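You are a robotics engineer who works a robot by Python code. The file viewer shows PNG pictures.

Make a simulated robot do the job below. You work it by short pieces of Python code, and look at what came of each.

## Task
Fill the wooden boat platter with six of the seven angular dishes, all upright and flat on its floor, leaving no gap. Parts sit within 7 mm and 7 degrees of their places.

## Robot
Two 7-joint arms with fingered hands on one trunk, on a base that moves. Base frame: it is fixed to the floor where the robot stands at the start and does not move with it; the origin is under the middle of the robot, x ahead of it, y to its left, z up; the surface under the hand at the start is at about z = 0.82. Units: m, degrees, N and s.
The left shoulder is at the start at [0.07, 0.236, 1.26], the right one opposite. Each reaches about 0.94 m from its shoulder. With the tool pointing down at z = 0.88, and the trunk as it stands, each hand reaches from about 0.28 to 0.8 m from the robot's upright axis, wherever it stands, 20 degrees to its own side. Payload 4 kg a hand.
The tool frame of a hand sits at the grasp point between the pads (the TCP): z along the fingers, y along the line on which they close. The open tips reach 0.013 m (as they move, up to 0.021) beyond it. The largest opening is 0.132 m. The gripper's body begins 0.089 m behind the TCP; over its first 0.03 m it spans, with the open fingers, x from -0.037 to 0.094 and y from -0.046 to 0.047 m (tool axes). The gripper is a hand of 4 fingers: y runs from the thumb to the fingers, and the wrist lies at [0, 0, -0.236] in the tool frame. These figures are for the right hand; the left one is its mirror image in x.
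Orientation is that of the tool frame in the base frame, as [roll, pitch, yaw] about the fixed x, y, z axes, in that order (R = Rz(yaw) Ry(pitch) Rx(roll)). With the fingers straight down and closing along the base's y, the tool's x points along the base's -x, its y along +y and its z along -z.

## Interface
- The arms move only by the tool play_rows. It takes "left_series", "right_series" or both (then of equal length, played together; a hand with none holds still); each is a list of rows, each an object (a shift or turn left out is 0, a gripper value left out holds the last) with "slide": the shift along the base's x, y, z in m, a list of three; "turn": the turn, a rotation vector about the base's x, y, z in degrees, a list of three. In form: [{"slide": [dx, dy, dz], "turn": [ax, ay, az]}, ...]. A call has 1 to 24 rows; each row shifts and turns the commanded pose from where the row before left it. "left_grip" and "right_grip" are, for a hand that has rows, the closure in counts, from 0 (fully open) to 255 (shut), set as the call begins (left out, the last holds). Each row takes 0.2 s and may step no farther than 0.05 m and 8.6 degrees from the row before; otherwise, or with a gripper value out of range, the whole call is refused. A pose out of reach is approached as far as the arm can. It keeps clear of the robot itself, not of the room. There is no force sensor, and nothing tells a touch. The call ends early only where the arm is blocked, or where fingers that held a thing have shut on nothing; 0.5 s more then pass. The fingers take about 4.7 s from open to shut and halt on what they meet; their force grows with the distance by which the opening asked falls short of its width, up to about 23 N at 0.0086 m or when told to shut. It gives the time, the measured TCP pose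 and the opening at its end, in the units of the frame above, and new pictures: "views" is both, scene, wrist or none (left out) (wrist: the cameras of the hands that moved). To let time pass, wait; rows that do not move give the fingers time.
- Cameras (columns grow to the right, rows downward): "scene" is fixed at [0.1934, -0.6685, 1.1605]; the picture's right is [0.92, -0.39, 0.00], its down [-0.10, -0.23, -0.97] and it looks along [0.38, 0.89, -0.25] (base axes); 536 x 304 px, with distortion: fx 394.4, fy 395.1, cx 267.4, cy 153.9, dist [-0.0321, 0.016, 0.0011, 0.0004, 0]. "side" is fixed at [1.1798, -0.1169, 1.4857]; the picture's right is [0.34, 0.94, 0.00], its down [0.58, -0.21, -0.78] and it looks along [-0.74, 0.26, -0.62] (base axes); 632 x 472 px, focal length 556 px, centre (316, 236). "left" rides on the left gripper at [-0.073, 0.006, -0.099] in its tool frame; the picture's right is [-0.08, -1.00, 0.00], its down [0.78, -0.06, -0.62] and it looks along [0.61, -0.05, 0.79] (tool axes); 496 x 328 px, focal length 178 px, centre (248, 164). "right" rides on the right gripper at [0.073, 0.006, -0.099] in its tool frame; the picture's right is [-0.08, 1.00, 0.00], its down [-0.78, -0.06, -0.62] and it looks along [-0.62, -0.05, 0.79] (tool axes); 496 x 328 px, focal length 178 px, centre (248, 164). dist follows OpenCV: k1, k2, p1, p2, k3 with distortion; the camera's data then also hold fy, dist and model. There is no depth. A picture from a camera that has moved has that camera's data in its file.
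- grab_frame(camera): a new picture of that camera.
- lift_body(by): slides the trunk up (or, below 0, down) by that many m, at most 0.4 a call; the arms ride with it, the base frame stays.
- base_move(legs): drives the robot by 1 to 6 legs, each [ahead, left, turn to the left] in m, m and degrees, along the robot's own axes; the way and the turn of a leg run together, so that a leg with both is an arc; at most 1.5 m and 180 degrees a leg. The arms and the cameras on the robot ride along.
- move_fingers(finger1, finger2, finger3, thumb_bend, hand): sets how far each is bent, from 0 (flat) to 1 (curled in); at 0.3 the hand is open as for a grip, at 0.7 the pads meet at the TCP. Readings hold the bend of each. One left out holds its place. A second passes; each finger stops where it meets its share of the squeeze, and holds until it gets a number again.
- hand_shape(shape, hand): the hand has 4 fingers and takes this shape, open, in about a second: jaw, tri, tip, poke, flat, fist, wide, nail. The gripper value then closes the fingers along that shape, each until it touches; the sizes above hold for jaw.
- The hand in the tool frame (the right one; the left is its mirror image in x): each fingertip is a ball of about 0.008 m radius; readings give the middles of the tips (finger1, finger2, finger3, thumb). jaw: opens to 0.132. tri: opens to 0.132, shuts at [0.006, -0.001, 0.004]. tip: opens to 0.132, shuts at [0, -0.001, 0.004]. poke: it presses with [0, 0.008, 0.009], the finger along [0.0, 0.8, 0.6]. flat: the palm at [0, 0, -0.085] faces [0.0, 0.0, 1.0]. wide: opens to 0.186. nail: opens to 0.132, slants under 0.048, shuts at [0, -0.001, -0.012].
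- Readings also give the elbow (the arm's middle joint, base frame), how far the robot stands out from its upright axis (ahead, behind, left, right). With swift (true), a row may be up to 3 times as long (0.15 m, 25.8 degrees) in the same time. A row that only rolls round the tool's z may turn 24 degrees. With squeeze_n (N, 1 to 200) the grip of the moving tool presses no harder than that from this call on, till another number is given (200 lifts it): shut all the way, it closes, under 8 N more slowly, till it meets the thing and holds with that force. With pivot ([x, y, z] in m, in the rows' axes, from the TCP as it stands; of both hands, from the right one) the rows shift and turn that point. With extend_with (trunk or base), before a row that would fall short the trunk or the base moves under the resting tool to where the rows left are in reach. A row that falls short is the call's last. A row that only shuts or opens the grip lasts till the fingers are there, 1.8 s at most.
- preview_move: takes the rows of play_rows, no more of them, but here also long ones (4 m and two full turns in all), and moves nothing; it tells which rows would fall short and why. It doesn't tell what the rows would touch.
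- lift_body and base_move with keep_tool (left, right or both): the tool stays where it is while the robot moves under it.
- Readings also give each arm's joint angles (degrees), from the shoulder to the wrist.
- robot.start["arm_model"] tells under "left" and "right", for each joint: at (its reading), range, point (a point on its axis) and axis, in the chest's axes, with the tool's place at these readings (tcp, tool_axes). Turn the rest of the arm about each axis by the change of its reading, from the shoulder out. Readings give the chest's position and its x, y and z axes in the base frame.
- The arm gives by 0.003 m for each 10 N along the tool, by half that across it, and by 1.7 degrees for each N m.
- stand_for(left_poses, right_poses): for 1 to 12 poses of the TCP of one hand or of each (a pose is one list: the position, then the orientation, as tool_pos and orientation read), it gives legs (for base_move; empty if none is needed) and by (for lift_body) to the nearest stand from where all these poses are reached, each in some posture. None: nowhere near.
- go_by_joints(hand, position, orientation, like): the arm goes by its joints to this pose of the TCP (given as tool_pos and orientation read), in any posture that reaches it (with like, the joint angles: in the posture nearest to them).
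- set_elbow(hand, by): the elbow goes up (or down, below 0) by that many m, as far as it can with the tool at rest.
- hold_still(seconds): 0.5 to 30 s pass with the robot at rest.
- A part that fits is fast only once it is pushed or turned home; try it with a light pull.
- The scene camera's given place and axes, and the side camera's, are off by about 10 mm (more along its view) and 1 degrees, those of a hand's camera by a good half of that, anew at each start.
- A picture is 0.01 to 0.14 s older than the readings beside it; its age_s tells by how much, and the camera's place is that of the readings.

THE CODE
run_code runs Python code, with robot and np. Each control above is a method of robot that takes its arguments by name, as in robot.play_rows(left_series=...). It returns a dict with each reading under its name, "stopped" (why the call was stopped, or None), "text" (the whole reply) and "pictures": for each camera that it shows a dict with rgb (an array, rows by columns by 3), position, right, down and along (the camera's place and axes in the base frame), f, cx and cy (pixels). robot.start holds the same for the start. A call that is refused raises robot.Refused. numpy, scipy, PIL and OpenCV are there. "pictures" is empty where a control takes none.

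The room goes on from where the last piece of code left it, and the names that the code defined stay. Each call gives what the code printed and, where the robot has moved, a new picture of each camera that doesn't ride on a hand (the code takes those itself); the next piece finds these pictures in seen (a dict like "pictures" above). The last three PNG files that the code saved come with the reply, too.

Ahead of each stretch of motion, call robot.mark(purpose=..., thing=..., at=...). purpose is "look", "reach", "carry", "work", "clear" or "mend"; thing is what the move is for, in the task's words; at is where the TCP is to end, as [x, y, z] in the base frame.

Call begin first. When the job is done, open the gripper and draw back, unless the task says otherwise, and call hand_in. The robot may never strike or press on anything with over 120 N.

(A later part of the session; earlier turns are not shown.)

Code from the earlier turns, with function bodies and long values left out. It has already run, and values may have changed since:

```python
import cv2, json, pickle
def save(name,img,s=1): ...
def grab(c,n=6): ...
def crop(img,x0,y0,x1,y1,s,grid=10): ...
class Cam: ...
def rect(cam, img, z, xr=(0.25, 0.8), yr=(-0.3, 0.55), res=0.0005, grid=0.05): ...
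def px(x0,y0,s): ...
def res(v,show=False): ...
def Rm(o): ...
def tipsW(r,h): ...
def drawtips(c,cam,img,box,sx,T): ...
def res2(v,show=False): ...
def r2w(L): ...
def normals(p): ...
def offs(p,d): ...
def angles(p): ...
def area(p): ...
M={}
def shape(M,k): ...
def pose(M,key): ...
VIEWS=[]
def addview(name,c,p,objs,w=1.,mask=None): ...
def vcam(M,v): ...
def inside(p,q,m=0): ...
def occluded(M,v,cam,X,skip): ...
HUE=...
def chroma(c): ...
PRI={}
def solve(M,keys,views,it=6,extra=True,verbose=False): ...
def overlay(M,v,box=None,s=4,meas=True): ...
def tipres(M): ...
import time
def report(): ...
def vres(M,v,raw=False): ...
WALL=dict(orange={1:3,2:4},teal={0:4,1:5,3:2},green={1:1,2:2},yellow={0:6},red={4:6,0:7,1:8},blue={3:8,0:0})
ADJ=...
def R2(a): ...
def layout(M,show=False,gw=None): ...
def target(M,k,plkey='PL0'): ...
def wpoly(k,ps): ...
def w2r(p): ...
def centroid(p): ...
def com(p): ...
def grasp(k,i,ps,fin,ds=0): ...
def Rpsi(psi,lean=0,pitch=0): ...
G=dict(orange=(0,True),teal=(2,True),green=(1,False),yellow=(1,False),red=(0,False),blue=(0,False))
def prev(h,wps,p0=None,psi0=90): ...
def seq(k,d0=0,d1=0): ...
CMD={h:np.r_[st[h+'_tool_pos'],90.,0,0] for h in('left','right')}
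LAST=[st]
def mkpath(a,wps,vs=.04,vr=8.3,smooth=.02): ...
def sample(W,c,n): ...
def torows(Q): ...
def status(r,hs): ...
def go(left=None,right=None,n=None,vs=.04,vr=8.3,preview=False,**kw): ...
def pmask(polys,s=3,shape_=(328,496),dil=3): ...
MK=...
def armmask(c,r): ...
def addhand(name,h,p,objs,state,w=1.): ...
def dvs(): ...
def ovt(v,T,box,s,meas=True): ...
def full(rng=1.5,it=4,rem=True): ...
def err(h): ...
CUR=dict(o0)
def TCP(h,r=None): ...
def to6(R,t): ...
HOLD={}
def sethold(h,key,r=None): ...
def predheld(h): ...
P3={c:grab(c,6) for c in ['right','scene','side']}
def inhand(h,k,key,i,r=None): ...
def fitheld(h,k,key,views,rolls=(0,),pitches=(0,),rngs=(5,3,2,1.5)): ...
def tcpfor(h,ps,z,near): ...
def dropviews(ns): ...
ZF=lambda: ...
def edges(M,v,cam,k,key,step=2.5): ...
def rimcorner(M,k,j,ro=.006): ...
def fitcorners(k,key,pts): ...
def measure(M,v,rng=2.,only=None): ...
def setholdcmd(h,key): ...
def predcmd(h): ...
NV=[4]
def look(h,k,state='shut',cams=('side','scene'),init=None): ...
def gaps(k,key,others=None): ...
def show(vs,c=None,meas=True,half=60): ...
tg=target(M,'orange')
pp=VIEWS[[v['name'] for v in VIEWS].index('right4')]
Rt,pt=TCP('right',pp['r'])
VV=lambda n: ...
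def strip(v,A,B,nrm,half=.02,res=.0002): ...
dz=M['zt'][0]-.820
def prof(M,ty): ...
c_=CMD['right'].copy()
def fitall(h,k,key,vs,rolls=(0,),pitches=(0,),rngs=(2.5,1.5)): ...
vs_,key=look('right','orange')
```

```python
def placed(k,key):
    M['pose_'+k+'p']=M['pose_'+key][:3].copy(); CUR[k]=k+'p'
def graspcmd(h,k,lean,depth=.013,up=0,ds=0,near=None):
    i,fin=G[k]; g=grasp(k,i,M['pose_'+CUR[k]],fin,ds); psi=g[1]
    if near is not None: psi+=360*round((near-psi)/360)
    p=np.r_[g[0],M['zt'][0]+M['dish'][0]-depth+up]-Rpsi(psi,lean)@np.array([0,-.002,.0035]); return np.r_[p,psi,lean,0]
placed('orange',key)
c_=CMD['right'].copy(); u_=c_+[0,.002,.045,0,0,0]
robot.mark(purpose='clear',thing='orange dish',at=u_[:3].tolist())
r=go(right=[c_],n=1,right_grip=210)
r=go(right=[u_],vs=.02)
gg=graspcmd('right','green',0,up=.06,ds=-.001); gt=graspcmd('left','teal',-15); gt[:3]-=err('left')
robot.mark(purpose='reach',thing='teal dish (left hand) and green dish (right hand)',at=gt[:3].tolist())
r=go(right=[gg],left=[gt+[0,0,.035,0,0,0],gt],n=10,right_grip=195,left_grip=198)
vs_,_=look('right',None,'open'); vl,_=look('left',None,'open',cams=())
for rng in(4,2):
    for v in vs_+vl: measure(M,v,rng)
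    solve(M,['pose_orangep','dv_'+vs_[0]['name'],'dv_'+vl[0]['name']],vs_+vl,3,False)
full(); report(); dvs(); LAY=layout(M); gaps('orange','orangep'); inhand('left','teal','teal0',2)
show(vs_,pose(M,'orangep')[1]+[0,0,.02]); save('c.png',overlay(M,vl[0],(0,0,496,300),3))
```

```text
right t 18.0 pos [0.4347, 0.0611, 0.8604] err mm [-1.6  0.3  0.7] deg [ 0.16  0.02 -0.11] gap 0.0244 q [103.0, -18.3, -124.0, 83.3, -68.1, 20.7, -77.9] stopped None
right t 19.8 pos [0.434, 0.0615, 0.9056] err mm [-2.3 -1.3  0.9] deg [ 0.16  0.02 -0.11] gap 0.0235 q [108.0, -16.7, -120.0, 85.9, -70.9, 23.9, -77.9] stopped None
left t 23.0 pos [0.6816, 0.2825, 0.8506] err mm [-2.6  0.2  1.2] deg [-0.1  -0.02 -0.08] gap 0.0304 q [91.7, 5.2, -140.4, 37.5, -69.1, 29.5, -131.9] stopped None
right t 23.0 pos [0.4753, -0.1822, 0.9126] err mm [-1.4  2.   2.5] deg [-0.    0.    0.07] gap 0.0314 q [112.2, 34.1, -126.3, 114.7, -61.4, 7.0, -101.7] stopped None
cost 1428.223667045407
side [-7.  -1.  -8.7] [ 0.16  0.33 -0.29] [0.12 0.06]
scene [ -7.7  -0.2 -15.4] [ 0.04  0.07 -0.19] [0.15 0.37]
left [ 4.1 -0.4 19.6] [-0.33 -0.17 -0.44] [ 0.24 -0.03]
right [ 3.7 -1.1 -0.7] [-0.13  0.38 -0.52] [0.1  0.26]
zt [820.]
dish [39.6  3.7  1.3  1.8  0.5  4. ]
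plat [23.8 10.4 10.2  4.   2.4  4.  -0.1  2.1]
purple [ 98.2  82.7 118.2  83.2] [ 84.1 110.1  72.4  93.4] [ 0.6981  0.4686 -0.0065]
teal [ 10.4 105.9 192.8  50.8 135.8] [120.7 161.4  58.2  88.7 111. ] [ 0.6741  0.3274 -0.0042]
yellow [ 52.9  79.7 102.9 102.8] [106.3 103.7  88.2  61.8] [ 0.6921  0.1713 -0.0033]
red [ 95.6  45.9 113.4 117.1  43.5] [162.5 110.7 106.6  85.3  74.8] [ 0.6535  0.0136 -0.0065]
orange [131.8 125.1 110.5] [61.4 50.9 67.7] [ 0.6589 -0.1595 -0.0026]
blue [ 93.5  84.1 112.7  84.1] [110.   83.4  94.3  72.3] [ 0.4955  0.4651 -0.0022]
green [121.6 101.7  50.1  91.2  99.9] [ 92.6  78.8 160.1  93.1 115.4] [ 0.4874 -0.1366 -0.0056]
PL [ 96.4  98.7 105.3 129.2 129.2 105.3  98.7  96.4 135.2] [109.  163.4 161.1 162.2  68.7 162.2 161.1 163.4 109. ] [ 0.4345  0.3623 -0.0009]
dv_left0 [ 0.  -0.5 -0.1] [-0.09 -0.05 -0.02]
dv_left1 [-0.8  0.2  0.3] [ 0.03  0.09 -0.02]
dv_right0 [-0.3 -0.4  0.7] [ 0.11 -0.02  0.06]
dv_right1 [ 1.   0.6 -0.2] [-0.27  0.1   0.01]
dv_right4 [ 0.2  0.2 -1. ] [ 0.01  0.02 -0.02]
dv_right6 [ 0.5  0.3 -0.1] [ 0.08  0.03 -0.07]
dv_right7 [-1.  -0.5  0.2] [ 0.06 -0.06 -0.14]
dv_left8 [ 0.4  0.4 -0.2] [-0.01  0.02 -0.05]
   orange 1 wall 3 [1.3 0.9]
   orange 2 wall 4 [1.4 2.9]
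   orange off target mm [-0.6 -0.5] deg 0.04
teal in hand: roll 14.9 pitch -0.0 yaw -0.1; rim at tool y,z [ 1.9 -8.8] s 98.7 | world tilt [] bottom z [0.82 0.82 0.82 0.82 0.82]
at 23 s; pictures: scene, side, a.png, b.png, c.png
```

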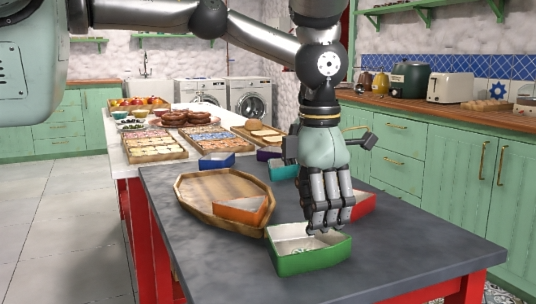

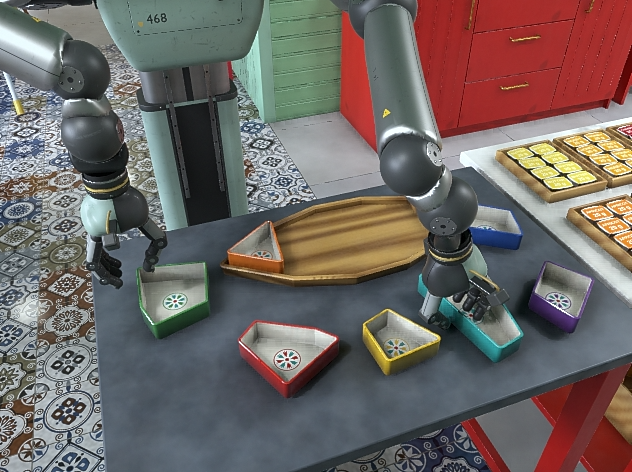

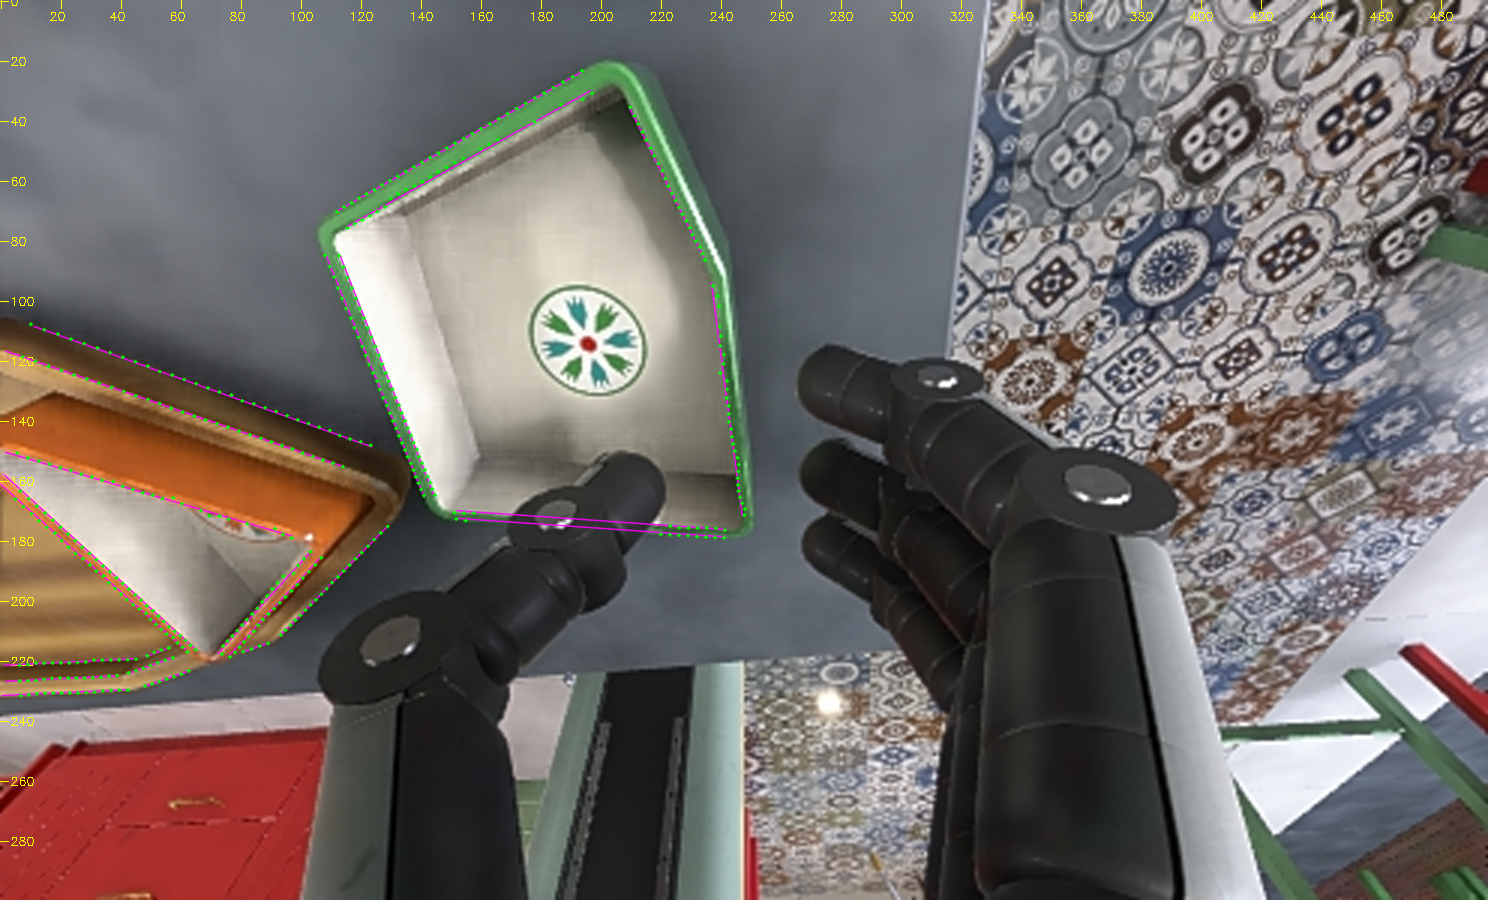

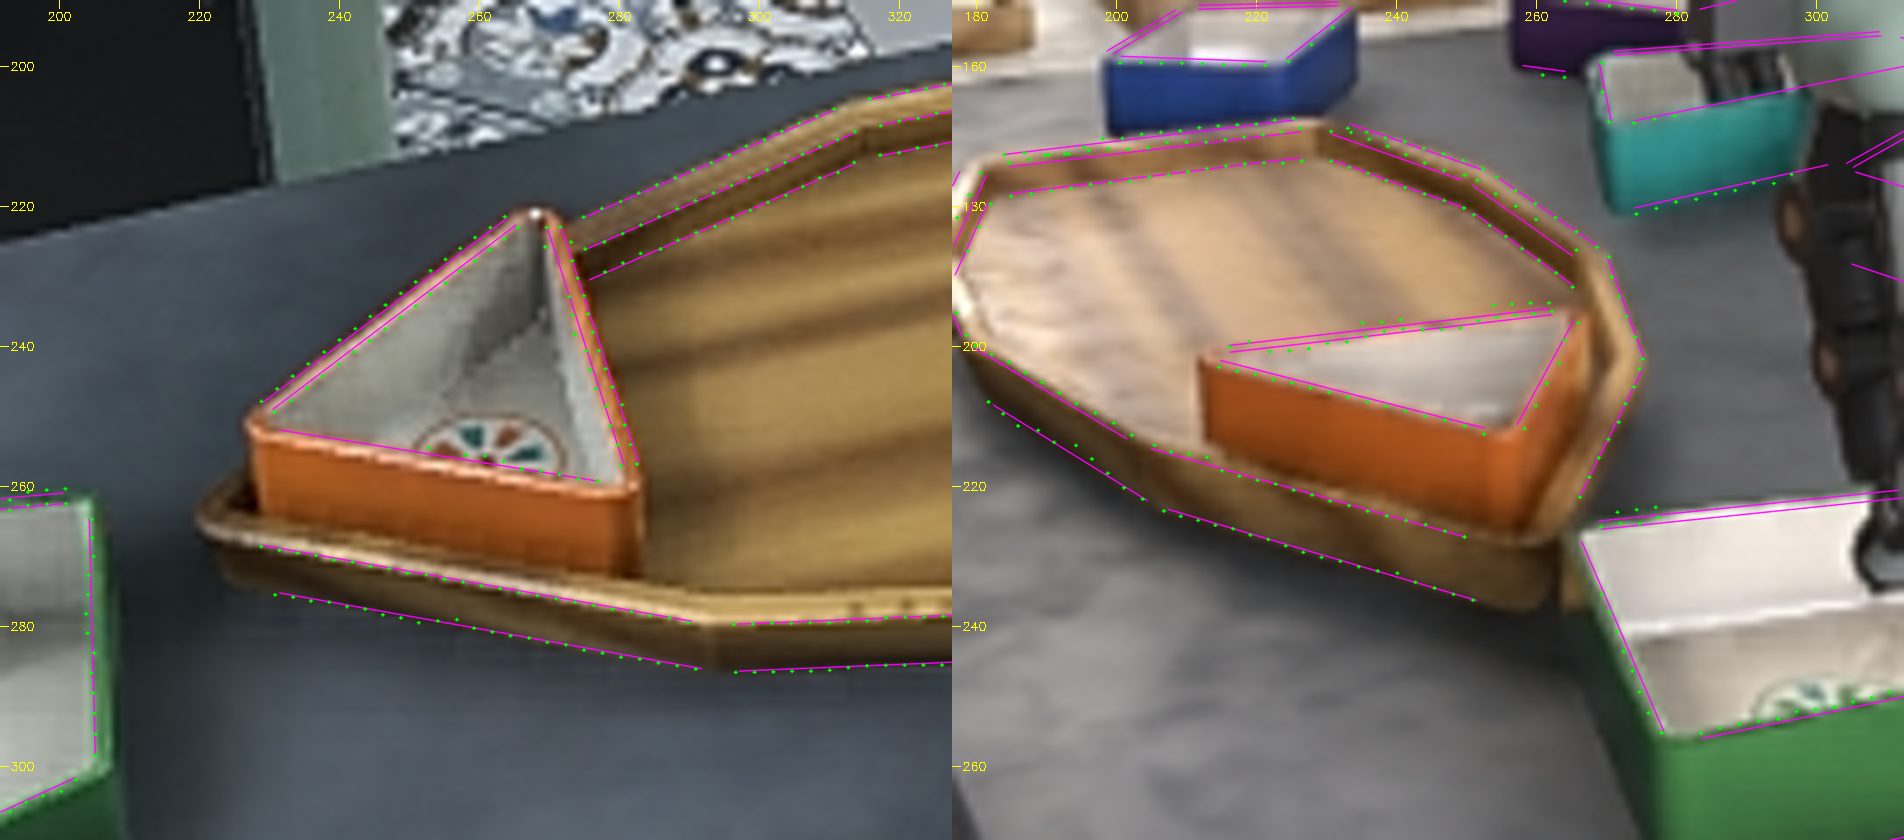

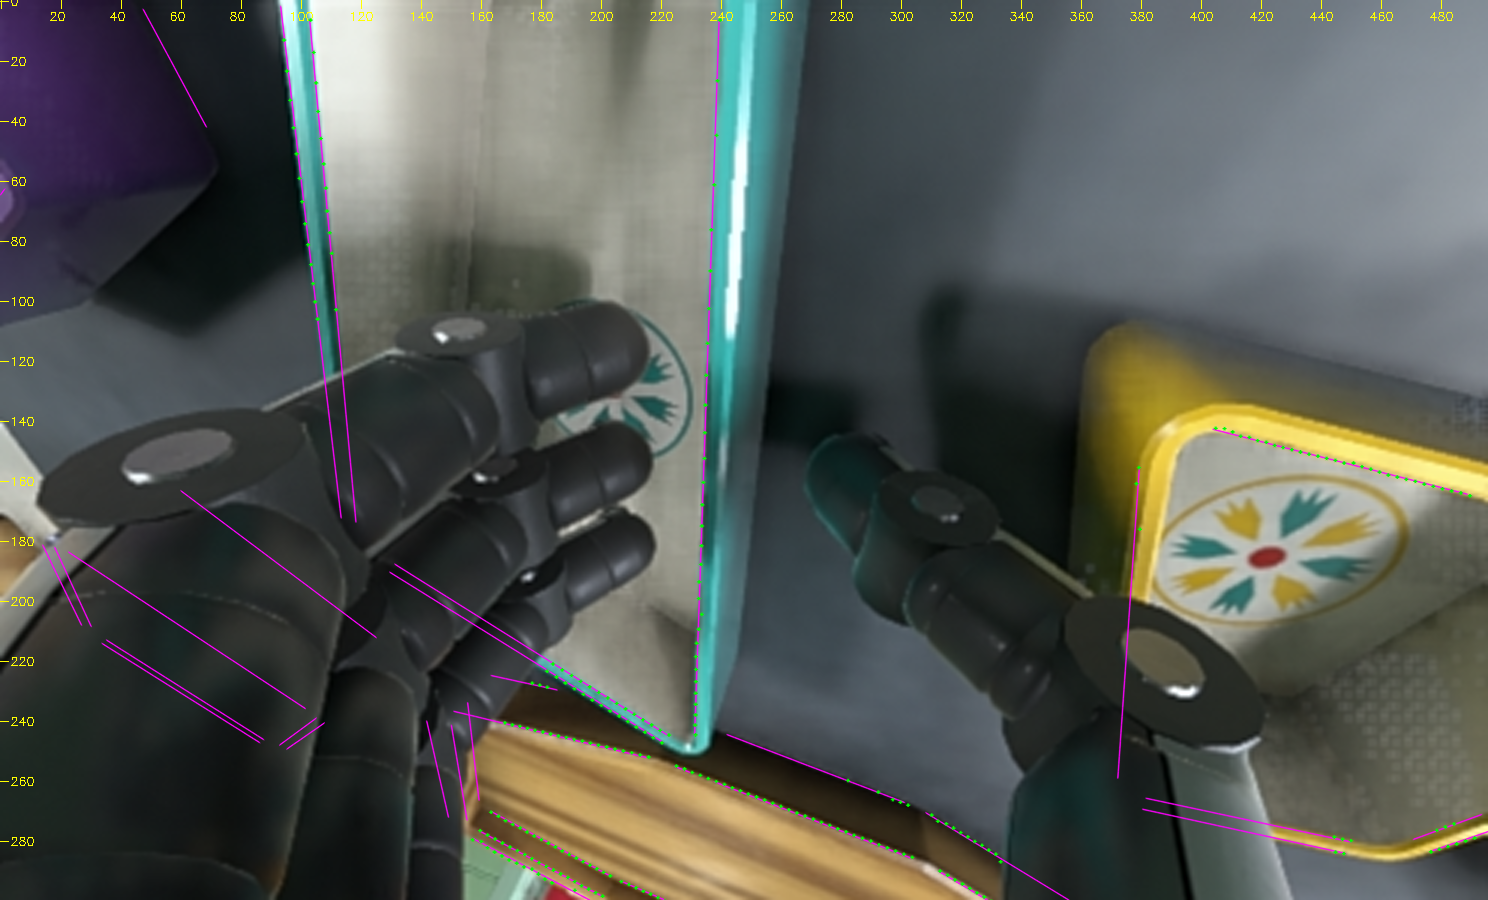

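```python
def cur6(k):
    R,t=pose(M,CUR[k]); return to6(R,t)
r=go(left=[CMD['left']],n=1,left_grip=255); print(r['left_fingertips'])
setholdcmd('left','teal0'); tg=target(M,'teal')
robot.mark(purpose='carry',thing='teal dish',at=tcpfor('left',tg,ZF(),285)[:3].tolist())
r=go(left=[CMD['left']+[0,0,.065,0,0,0]],vs=.018); print(r['left_fingertips'])
MK['left','shut']=pmask([[(0,984),(0,700),(150,450),(370,390),(490,315),(690,295),(690,560),(600,650),(520,750),(520,984)],[(740,470),(800,430),(930,490),(1030,590),(1120,610),(1190,720),(1260,984),(960,984),(940,730),(800,600)]],dil=2)
vs_,key=look('left','teal'); fitall('left','teal',key,vs_,rolls=(-2,0,3,6),pitches=(-2,0,2),rngs=(4,2.5,1.5))
show(vs_,pose(M,key)[1]+[0,0,.02])
```

```text
left t 25.1 pos [0.6814, 0.2825, 0.8492] err mm [-2.8  0.2 -0.2] deg [-0.1  -0.02 -0.08] gap 0.0 q [91.6, 5.2, -140.4, 37.5, -69.1, 29.4, -131.9] stopped None
[[-0.0237, 0.0061, 0.0048], [0.0005, 0.0065, 0.0052], [0.0226, 0.006, 0.0045], [0.0004, -0.0095, 0.0032]]
left t 26.6 pos [0.6828, 0.2825, 0.9151] err mm [-1.4  0.2  0.7] deg [-0.2  -0.04  0.12] gap 0.0 q [99.6, 7.6, -138.3, 44.3, -73.8, 29.7, -132.7] stopped None
[[-0.0237, 0.0061, 0.0048], [0.0005, 0.0065, 0.0052], [0.0224, 0.0054, 0.0064], [0.0004, -0.0095, 0.0032]]
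score 85.96314595241377
teal in hand: roll 20.9 pitch 0.4 yaw 0.4; rim at tool y,z [ 2.  -9.7] s 98.9 | world tilt [-5.9 -1.6] bottom z [0.8753 0.876  0.885  0.8866 0.8813]
   teal 0 wall 4 [62.6 63.5]
   teal 1 wall 5 [-31.5 -23.9]
   teal 3 wall 2 [461.3 464.9]
   teal 4 orange 0 bottom [321.7 321.7] top [325.6 325.6]
   teal off target mm [226.6 224.6] deg 176.26
at 27 s; pictures: scene, side, a.png, b.png
```

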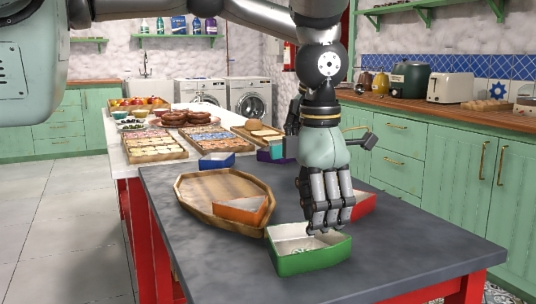

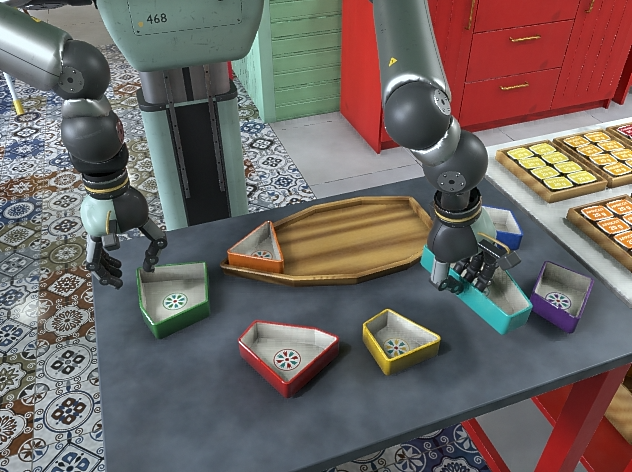

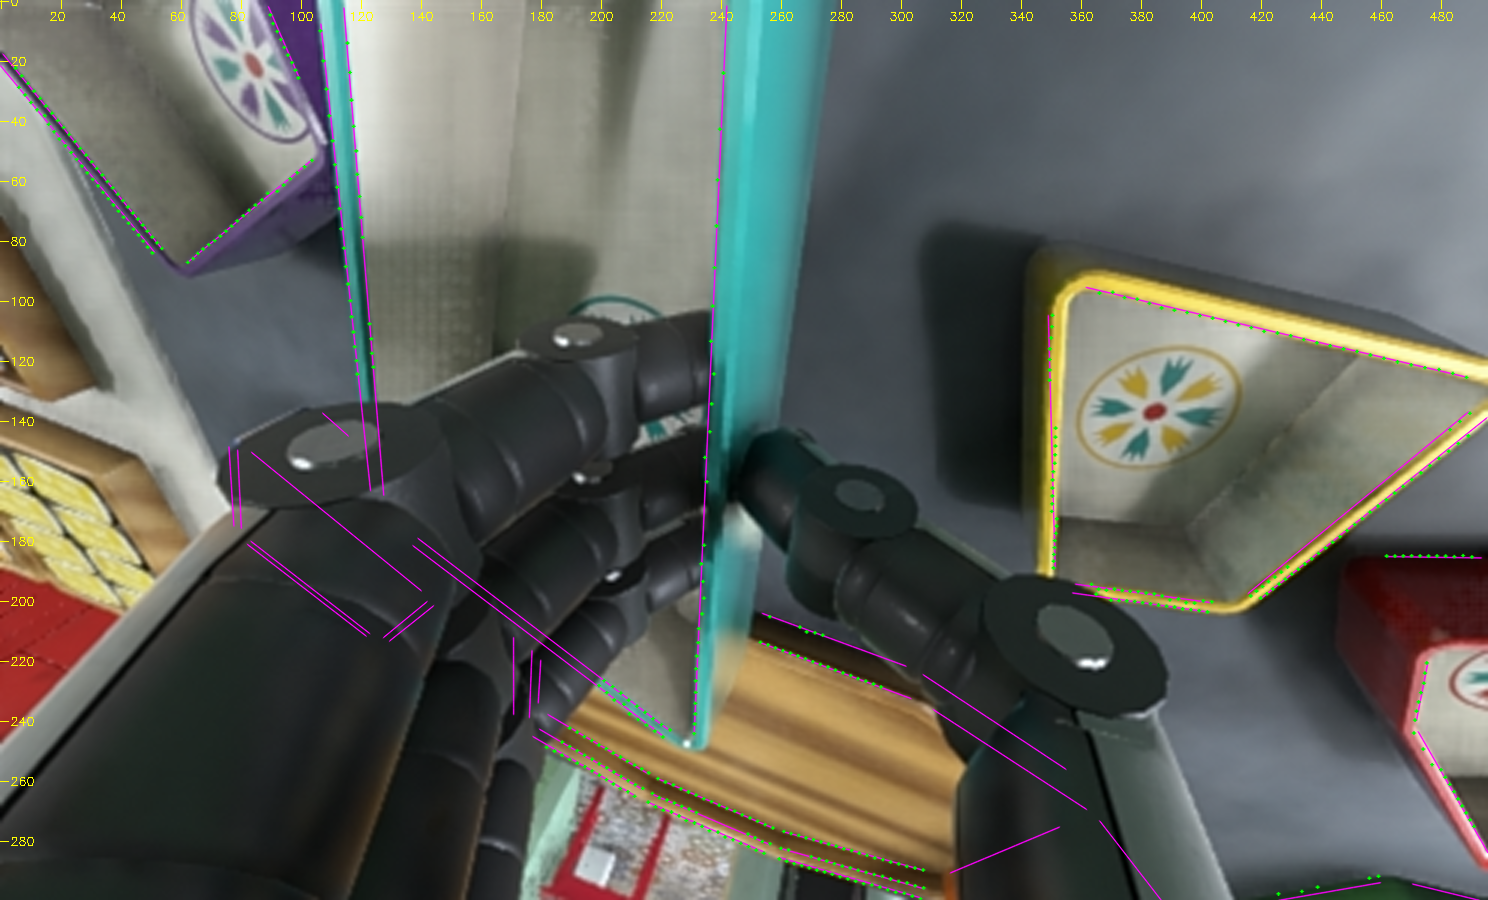

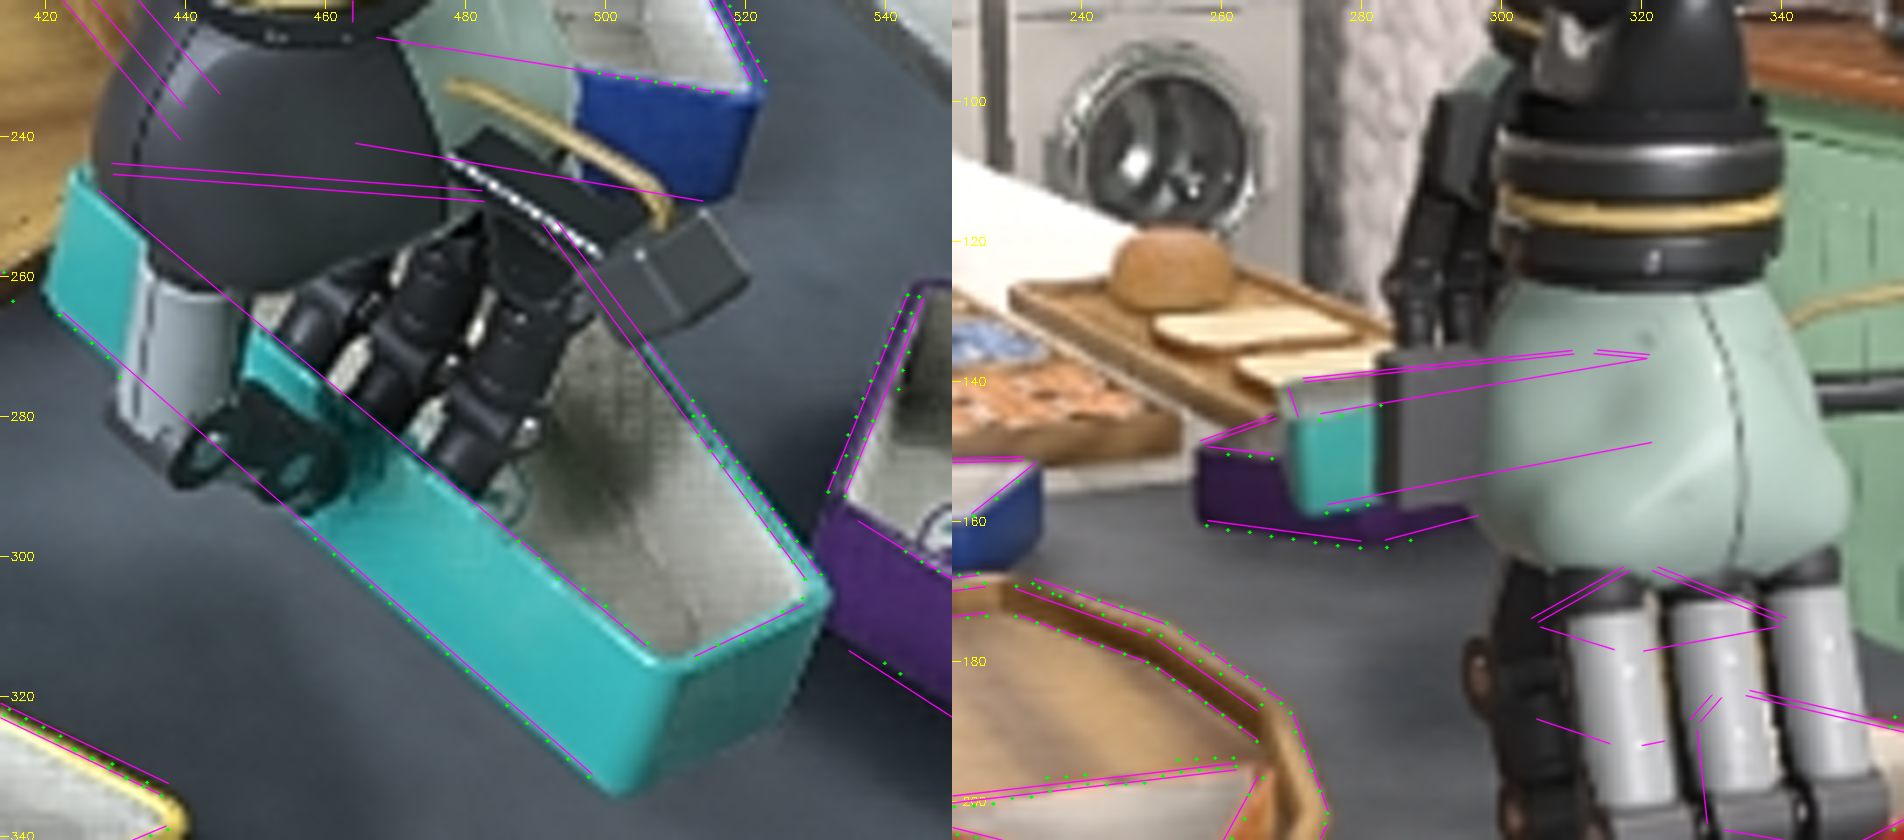

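```python
setholdcmd('left',key); tg=target(M,'teal')
w1=tcpfor('left',tg+[0,.014,0],ZF()+.028,285); w1[4]-=1.5; print(w1)
c_=CMD['left'].copy(); a_=c_+(w1-c_)*.15; a_[2]=.93; b_=c_+(w1-c_)*.93; b_[2]=.925; b_[3:]=w1[3:]; b_[3]-=4
r=go(left=[a_,b_,w1],preview=True)
if 'every row' in r['text']:
    r=go(left=[a_,b_,w1],vr=8.4,vs=.03); print(r['left_fingertips'])
    vs_,key=look('left','teal'); fitall('left','teal',key,vs_,rolls=(0,2,5),pitches=(-2,0,2),rngs=(4,2.5,1.5))
    show(vs_,pose(M,key)[1]+[0,0,.02])
```

```text
[ 4.39024754e-01  1.55635633e-01  8.87458497e-01  2.85447626e+02
 -2.25644719e+01  4.26849745e-01]
every row is in reach
left fingertips at the last pose, as now bent (base frame): [[0.417, 0.143, 0.885], [0.439, 0.149, 0.885], [0.462, 0.155, 0.885], [0.435, 0.164, 0.881]]
left t 32.5 pos [0.4355, 0.1567, 0.8877] err mm [-3.5  1.1  0.2] deg [-0.01 -0.08  0.05] gap 0.0 q [86.1, 59.1, -102.0, 125.7, -55.9, -7.0, 77.8] stopped None
[[-0.0232, 0.0065, 0.0061], [0.0005, 0.0065, 0.0052], [0.0232, 0.0051, 0.0045], [0.0004, -0.0095, 0.0032]]
score 113.26805538585717
teal in hand: roll 21.7 pitch 0.3 yaw -0.6; rim at tool y,z [ 4.7 -8.4] s 102.1 | world tilt [-0.8 -0.4] bottom z [0.8593 0.8592 0.858  0.8573 0.8581]
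   teal 0 wall 4 [8.5 8.5]
   teal 1 wall 5 [5.6 7.2]
   teal 3 wall 2 [4.6 5.3]
   teal 4 orange 0 bottom [12.8 15.8] top [13.3 16.3]
   teal off target mm [-0.  13.1] deg 1.07
at 33 s; pictures: scene, side, a.png, b.png
```

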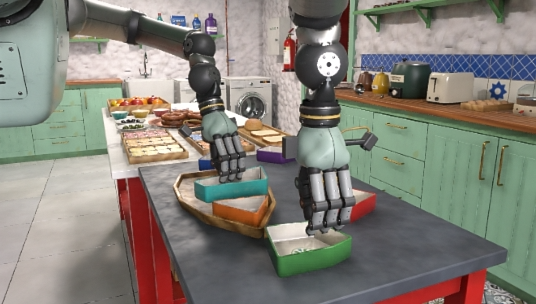

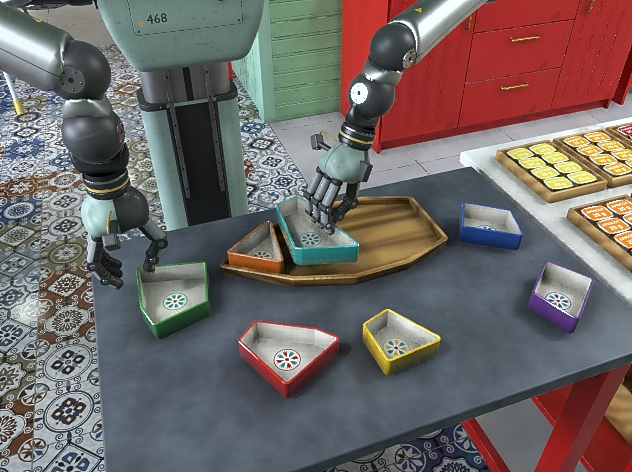

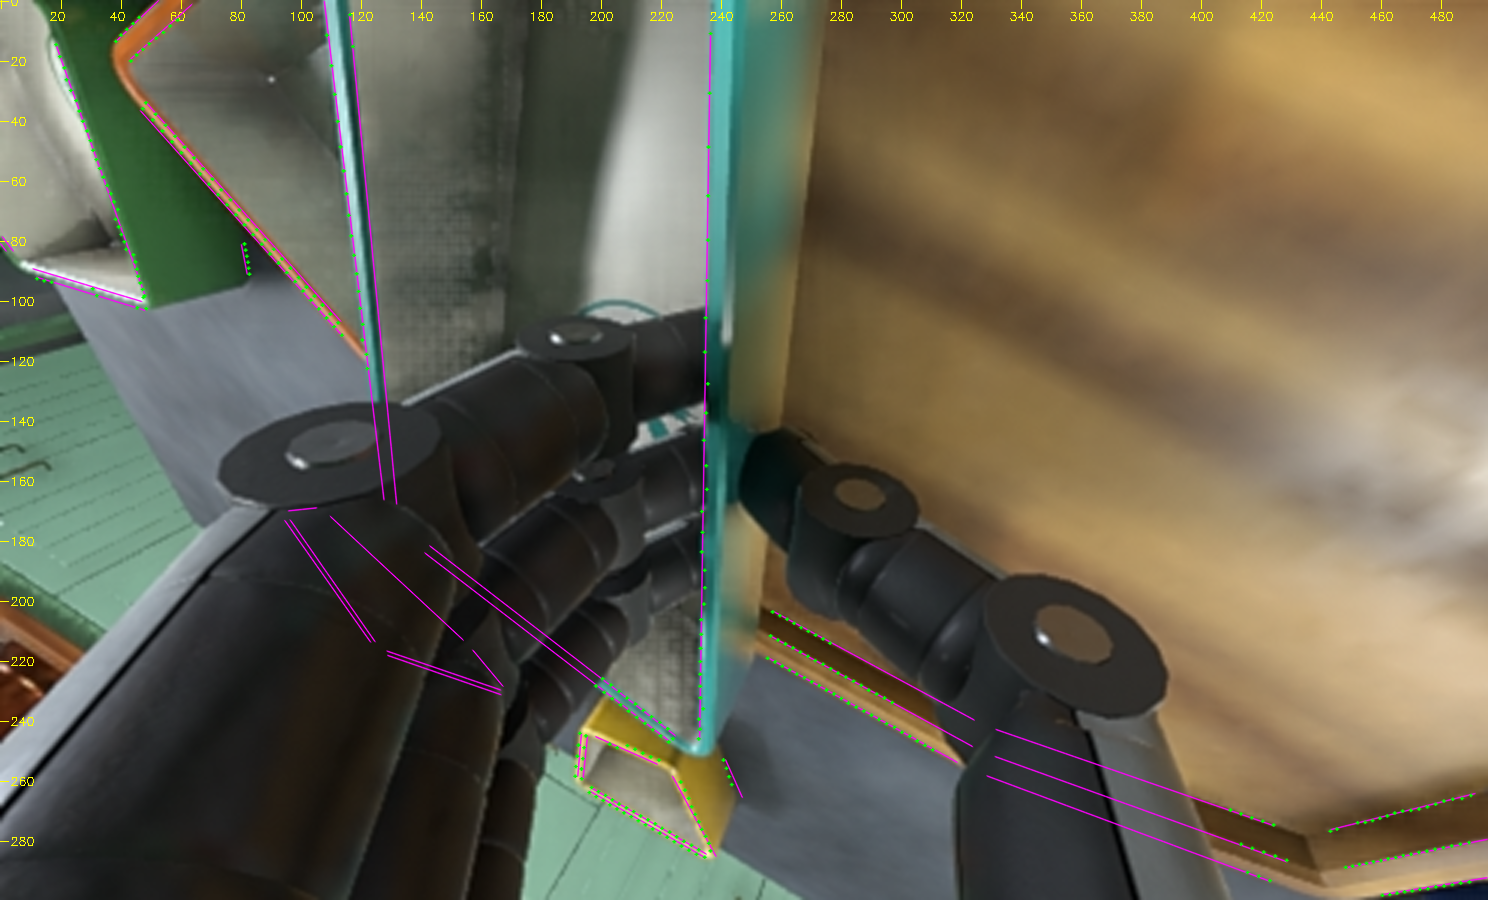

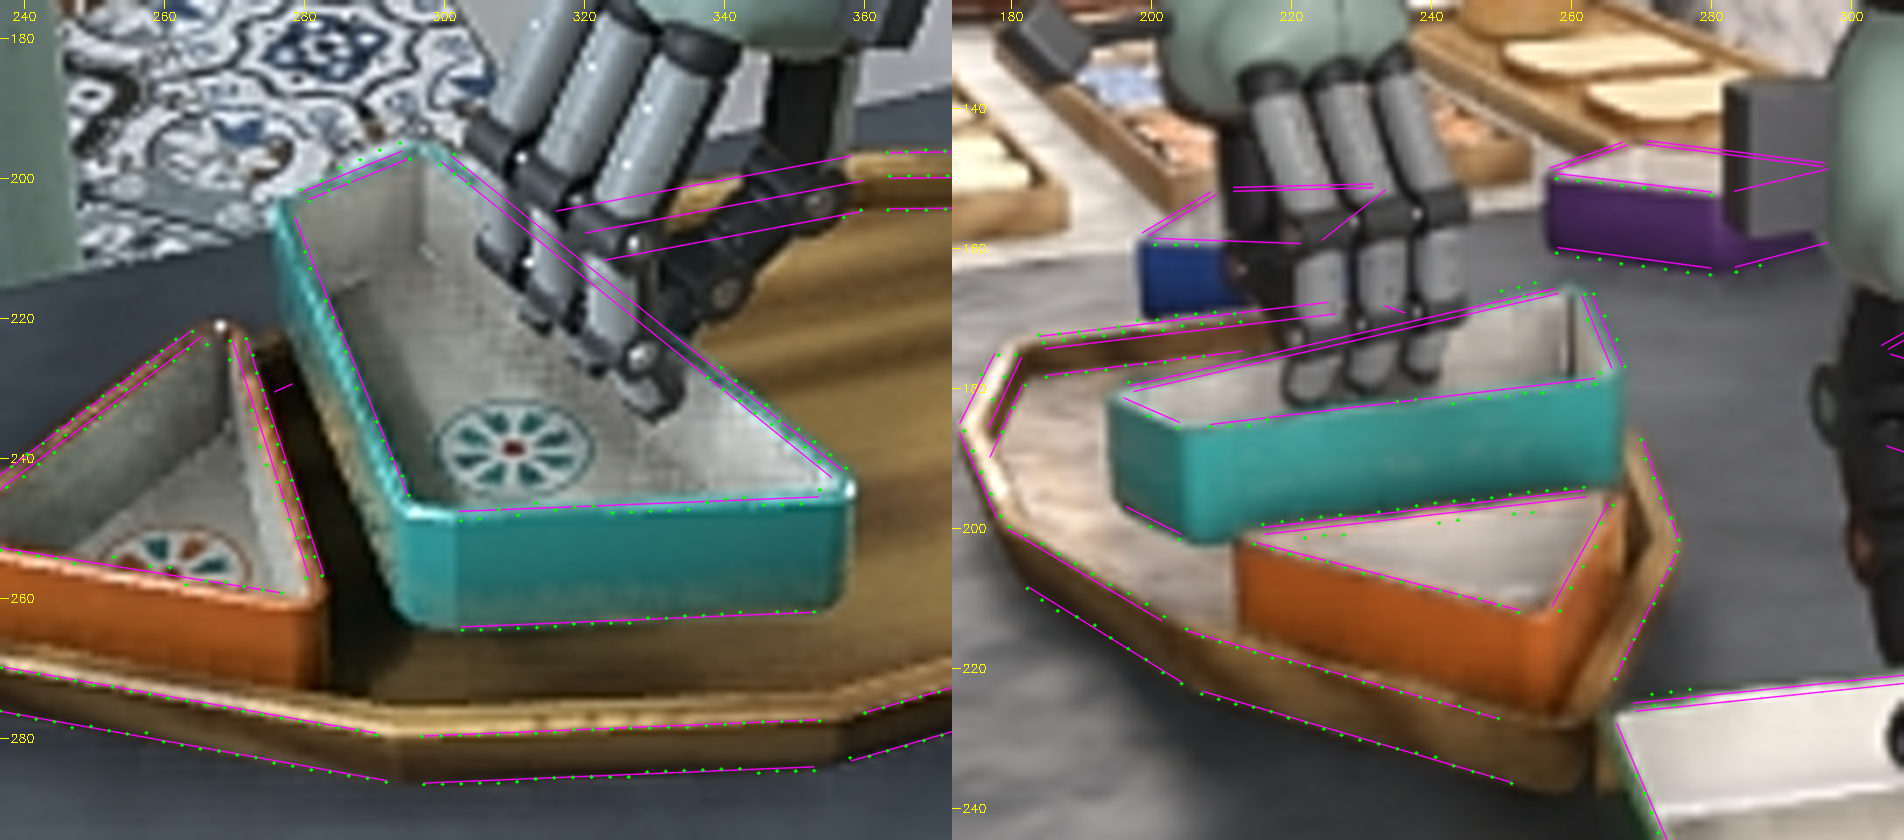

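```python
SRC='''
def measure(M,v,rng=2.,only=None):
    cam=vcam(M,v); img=v['p']['rgbf']; Hh,Ww=img.shape[:2]; out=[m for m in v['meas'] if only is not None and m['k'] not in only]
    for k,key in v['objs'].items():
        if only is not None and k not in only: continue
        hv=chroma(np.array(HUE[k])); hv/=np.linalg.norm(hv)
        for i,ty,X,m,sg in edges(M,v,cam,k,key):
            sk=v.get('skip',())
            if (k,i,ty) in sk or (k,ty) in sk or k in sk: continue
            if v['c']=='scene' and ty in('to','tc'): continue
            uv=cam.proj(X); tg=uv[-1]-uv[0]; tg/=np.linalg.norm(tg); nn=np.array([tg[1],-tg[0]]); dv=(cam.proj(X+m*.001)-uv)@nn
            if dv.mean()<0: nn=-nn
            ok=(uv[:,0]>4)&(uv[:,0]<Ww-5)&(uv[:,1]>4)&(uv[:,1]<Hh-5)&~occluded(M,v,cam,X,k)
            if v['mask'] is not None: ok&=v['mask'][np.clip(uv[:,1].round().astype(int),0,Hh-1),np.clip(uv[:,0].round().astype(int),0,Ww-1)]==0
            if ok.sum()<2: continue
            ppm=abs(dv[ok].mean()); uv=uv[ok]; ts=np.arange(-np.ceil(rng)-3,np.ceil(rng)+3.01,.25)
            q=uv[:,None,None,:]+ts[None,:,None,None]*nn+np.array([-1,0,1])[None,None,:,None]*tg
            pr=cv2.remap(img,q[...,0].reshape(len(uv),-1).astype(np.float32),q[...,1].reshape(len(uv),-1).astype(np.float32),cv2.INTER_CUBIC,borderMode=cv2.BORDER_REPLICATE).reshape(len(uv),len(ts),3,3).mean(2)
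            ch=chroma(pr)@hv; lum=pr@np.array([.299,.587,.114]); thr=np.full(len(uv),5.)
            if ty in('to','Pto','bo','Pbo'): f=-ch
            elif ty in('ti','tc'):
                mn=pr[...,np.argmin(HUE[k])]; jm=np.argmax(np.where(ts>-rng,ch,-99),1); ar=np.arange(len(uv))
                br=(mn[:,:6].mean(1)-mn[ar,jm]>45)&(k!='yellow'); dl=np.clip((lum[ar,jm]-lum[:,:6].mean(1))/50,-.7 if k!='yellow' else 0,.7)
                f=np.where(br[:,None],ch*.5-mn,ch+dl[:,None]*lum); thr=np.where(br,18,6)
            elif ty in('Ptc','Pfl'): f=-lum
            elif ty=='Pch': f=lum
            g=np.zeros_like(f); g[:,2:-2]=f[:,4:]-f[:,:-4]; gl=np.zeros_like(f); gl[:,2:-2]=lum[:,4:]-lum[:,:-4]; pts=[]; ws=[]
            idx=np.where(abs(ts)<=rng)[0]
            for j in range(len(uv)):
                b=idx[np.argmax(g[j,idx])]
                if b in(idx[0],idx[-1]) or g[j,b]<thr[j]: continue
                if k!='PL':
                    bb=b+(4 if ty in('ti','tc') else -4); cc=chroma(pr[j,bb])
                    if cc@hv<8 or cc@hv/np.linalg.norm(cc)<.8: continue
                    if ty in('ti','tc') and ch[j,b-9]>max(25,.4*(cc@hv)): continue
                G=g[j]; wt=1.
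                if ty not in('Ptc','Pfl','Pch'):
                    s_=np.sign(gl[j,b-2:b+3].sum()); b2=b-3+np.argmax(s_*gl[j,b-3:b+4])
                    if s_*gl[j,b2]>min(14,3+.12*lum[j,b]) and abs(b2-b)<3: G=s_*gl[j]; b=b2
                    else: wt=.35
                w=np.clip(G[b-4:b+5]-.5*G[b],0,None); t0=(w*ts[b-4:b+5]).sum()/w.sum()
                pts.append(uv[j]+t0*nn); ws.append(wt)
            if len(pts)>=2: out.append(dict(k=k,key=key,i=i,ty=ty,uv=np.array(pts),sg=sg,ppm=ppm,w=np.array(ws)))
    v['meas']=out
'''
exec(SRC)
for rng in(4,3):
    for v in VIEWS: measure(M,v,rng if v['c']=='left' else 1.5,only=['yellow'])
    solve(M,['shape_yellow'],VIEWS,4,False)
t0=time.time(); full(it=3); report(); dvs(); LAY=layout(M,True); inhand('left','teal',key,2); gaps('teal',key); gaps('orange','orangep'); print(time.time()-t0)
save('a.png',overlay(M,VV('left9'),(300,60,496,230),5))
```

```text
cost 1572.8217527761997
side [-6.5 -1.9 -8.1] [ 0.18  0.36 -0.17] [0.12 0.02]
scene [ -5.4  -0.5 -17.3] [ 0.06  0.27 -0.16] [0.1  0.33]
left [ 2.9  0.5 20.3] [-0.36 -0.22 -0.33] [ 0.21 -0.07]
right [ 3.1 -1.3 -0.4] [-0.08  0.17 -0.42] [0.07 0.17]
zt [820.]
dish [39.6  3.7  1.3  1.9  0.6  3.6]
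plat [23.7 10.3 10.2  4.   2.5  4.  -0.1  1.9]
purple [ 98.8  82.7 118.2  83.3] [ 83.9 109.9  72.5  93.6] [ 0.6967  0.4695 -0.0065]
teal [ 10.7 106.4 193.8  51.1 135.1] [124.2 157.8  58.3  87.7 112. ] [ 0.6731  0.3281 -0.0047]
yellow [ 53.8  79.7  98.2 100.4] [103.  104.3  87.8  64.9] [ 0.6914  0.1718 -0.0033]
red [ 96.1  46.5 112.5 117.   43. ] [162.1 110.1 107.   85.6  75.1] [ 0.6532  0.0142 -0.0064]
orange [131.6 125.1 110.5] [61.5 50.9 67.6] [ 0.6584 -0.159  -0.0014]
blue [ 93.4  84.5 113.3  84.3] [110.4  83.5  94.   72.1] [ 0.494   0.4657 -0.0021]
green [121.3 101.7  49.9  91.   99.9] [ 92.6  79.  159.7  93.4 115.4] [ 0.4873 -0.1363 -0.0055]
PL [ 96.5  99.1 105.1 129.3 129.3 105.1  99.1  96.5 134.7] [109.1 163.3 161.1 162.2  68.8 162.2 161.1 163.3 109.1] [0.4328 0.3628 0.0029]
dv_left0 [ 0.5 -0.4 -0.2] [-0.06 -0.12  0.  ]
dv_left1 [-0.6  0.5 -0.2] [-0.02  0.1   0.01]
dv_right0 [ 0.  -0.5  0.8] [0.01 0.03 0.02]
dv_right1 [ 0.7 -0.6 -0. ] [-0.05 -0.15  0.03]
dv_right4 [ 0.2  0.9 -1. ] [-0.06  0.06  0.01]
dv_right6 [ 0.5  1.  -0.2] [ 0.02  0.09 -0.07]
dv_right7 [-1.3 -0.7  0.1] [ 0.07  0.   -0.11]
dv_left8 [ 0.4  0.1 -0.2] [ 0.02 -0.   -0.03]
dv_left9 [-0.3  0.1 -0.4] [-0.01  0.05  0.08]
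dv_left10 [-0.8  0.5  1.1] [ 0.07  0.11 -0.07]
orange 1 wall 3 [1.8 0.9]
orange 2 wall 4 [0.7 2.1]
teal 0 wall 4 [1.4 0.5]
teal 1 wall 5 [1.8 1. ]
teal 3 wall 2 [1.3 1.7]
green 1 wall 1 [1.3 1.5]
green 2 wall 2 [0.6 2. ]
yellow 0 wall 6 [1.8 1. ]
red 4 wall 6 [1.  0.5]
red 0 wall 7 [1.  1.8]
red 1 wall 8 [2.3 1.8]
blue 3 wall 8 [0.8 1.6]
blue 0 wall 0 [1.8 0.6]
orange 0 teal 4 [1.8 1.5]
green 3 teal 2 [1.6 1.5]
yellow 3 teal 2 [1.9 1.5]
green 4 yellow 2 [1.8 1.6]
yellow 1 red 3 [1.4 2. ]
blue 1 green 0 [1.5 1.4]
blue 2 red 2 [1.2 1.7]
red 3 green 0 [1.7 1.7]
gaps [1.35540984 1.60470006]
teal in hand: roll 21.9 pitch 0.4 yaw -0.9; rim at tool y,z [ 4.3 -8.7] s 101.5 | world tilt [-0.7 -0.3] bottom z [0.8591 0.859  0.858  0.8575 0.8582]
   teal 0 wall 4 [8.8 8.2]
   teal 1 wall 5 [5.3 7. ]
   teal 3 wall 2 [3.9 5.5]
   teal 4 orange 0 bottom [12.6 16. ] top [13.1 16.4]
   teal off target mm [-0.  13.3] deg 1.35
   orange 1 wall 3 [1.6 0.8]
   orange 2 wall 4 [1.1 2.6]
   orange off target mm [-0.4  0.2] deg 0.05
18.236159563064575
at 33 s; pictures: a.png
```

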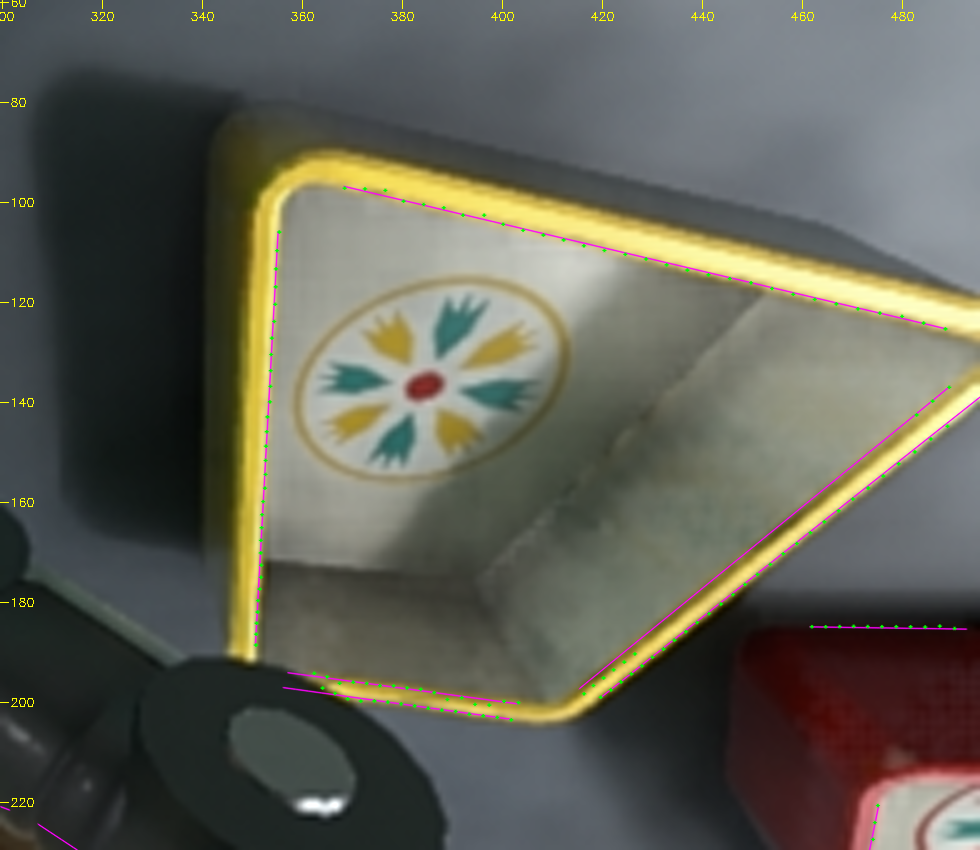

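```python
setholdcmd('left',key); tg=target(M,'teal')
r=go(left=[tcpfor('left',tg+[0,.010,0],ZF()+.016,285),tcpfor('left',tg+[0,.007,0],ZF()+.003,285),tcpfor('left',tg+[0,-.0008,0],ZF()+.0018,285),tcpfor('left',tg+[0,-.001,0],ZF()+.0003,285)],vs=.006,vr=2.5)
vs_,key=look('left','teal'); fitall('left','teal',key,vs_); print(ZF())
show(vs_,pose(M,key)[1]+[0,0,.02])
```

```text
left t 34.3 pos [0.4372, 0.1417, 0.8603] err mm [-3.1  0.5  0.1] deg [0.21 0.15 0.21] gap 0.0 q [83.0, 54.8, -102.9, 122.4, -54.6, -9.4, 76.3] stopped None
score 77.36506115304455
teal in hand: roll 20.8 pitch 0.5 yaw -0.7; rim at tool y,z [ 3.7 -9.5] s 101.2 | world tilt [-0.9  0. ] bottom z [0.8322 0.832  0.8305 0.8313 0.832 ]
   teal 0 wall 4 [ 0.6 -0.3]
   teal 1 wall 5 [1.5 0.6]
   teal 3 wall 2 [0.8 1.1]
   teal 4 orange 0 bottom [-0.1 -0.1] top [0.5 0.5]
   teal off target mm [-0.1 -1.5] deg -0.07
0.8302713444375658
at 34 s; pictures: scene, side, a.png, b.png
```

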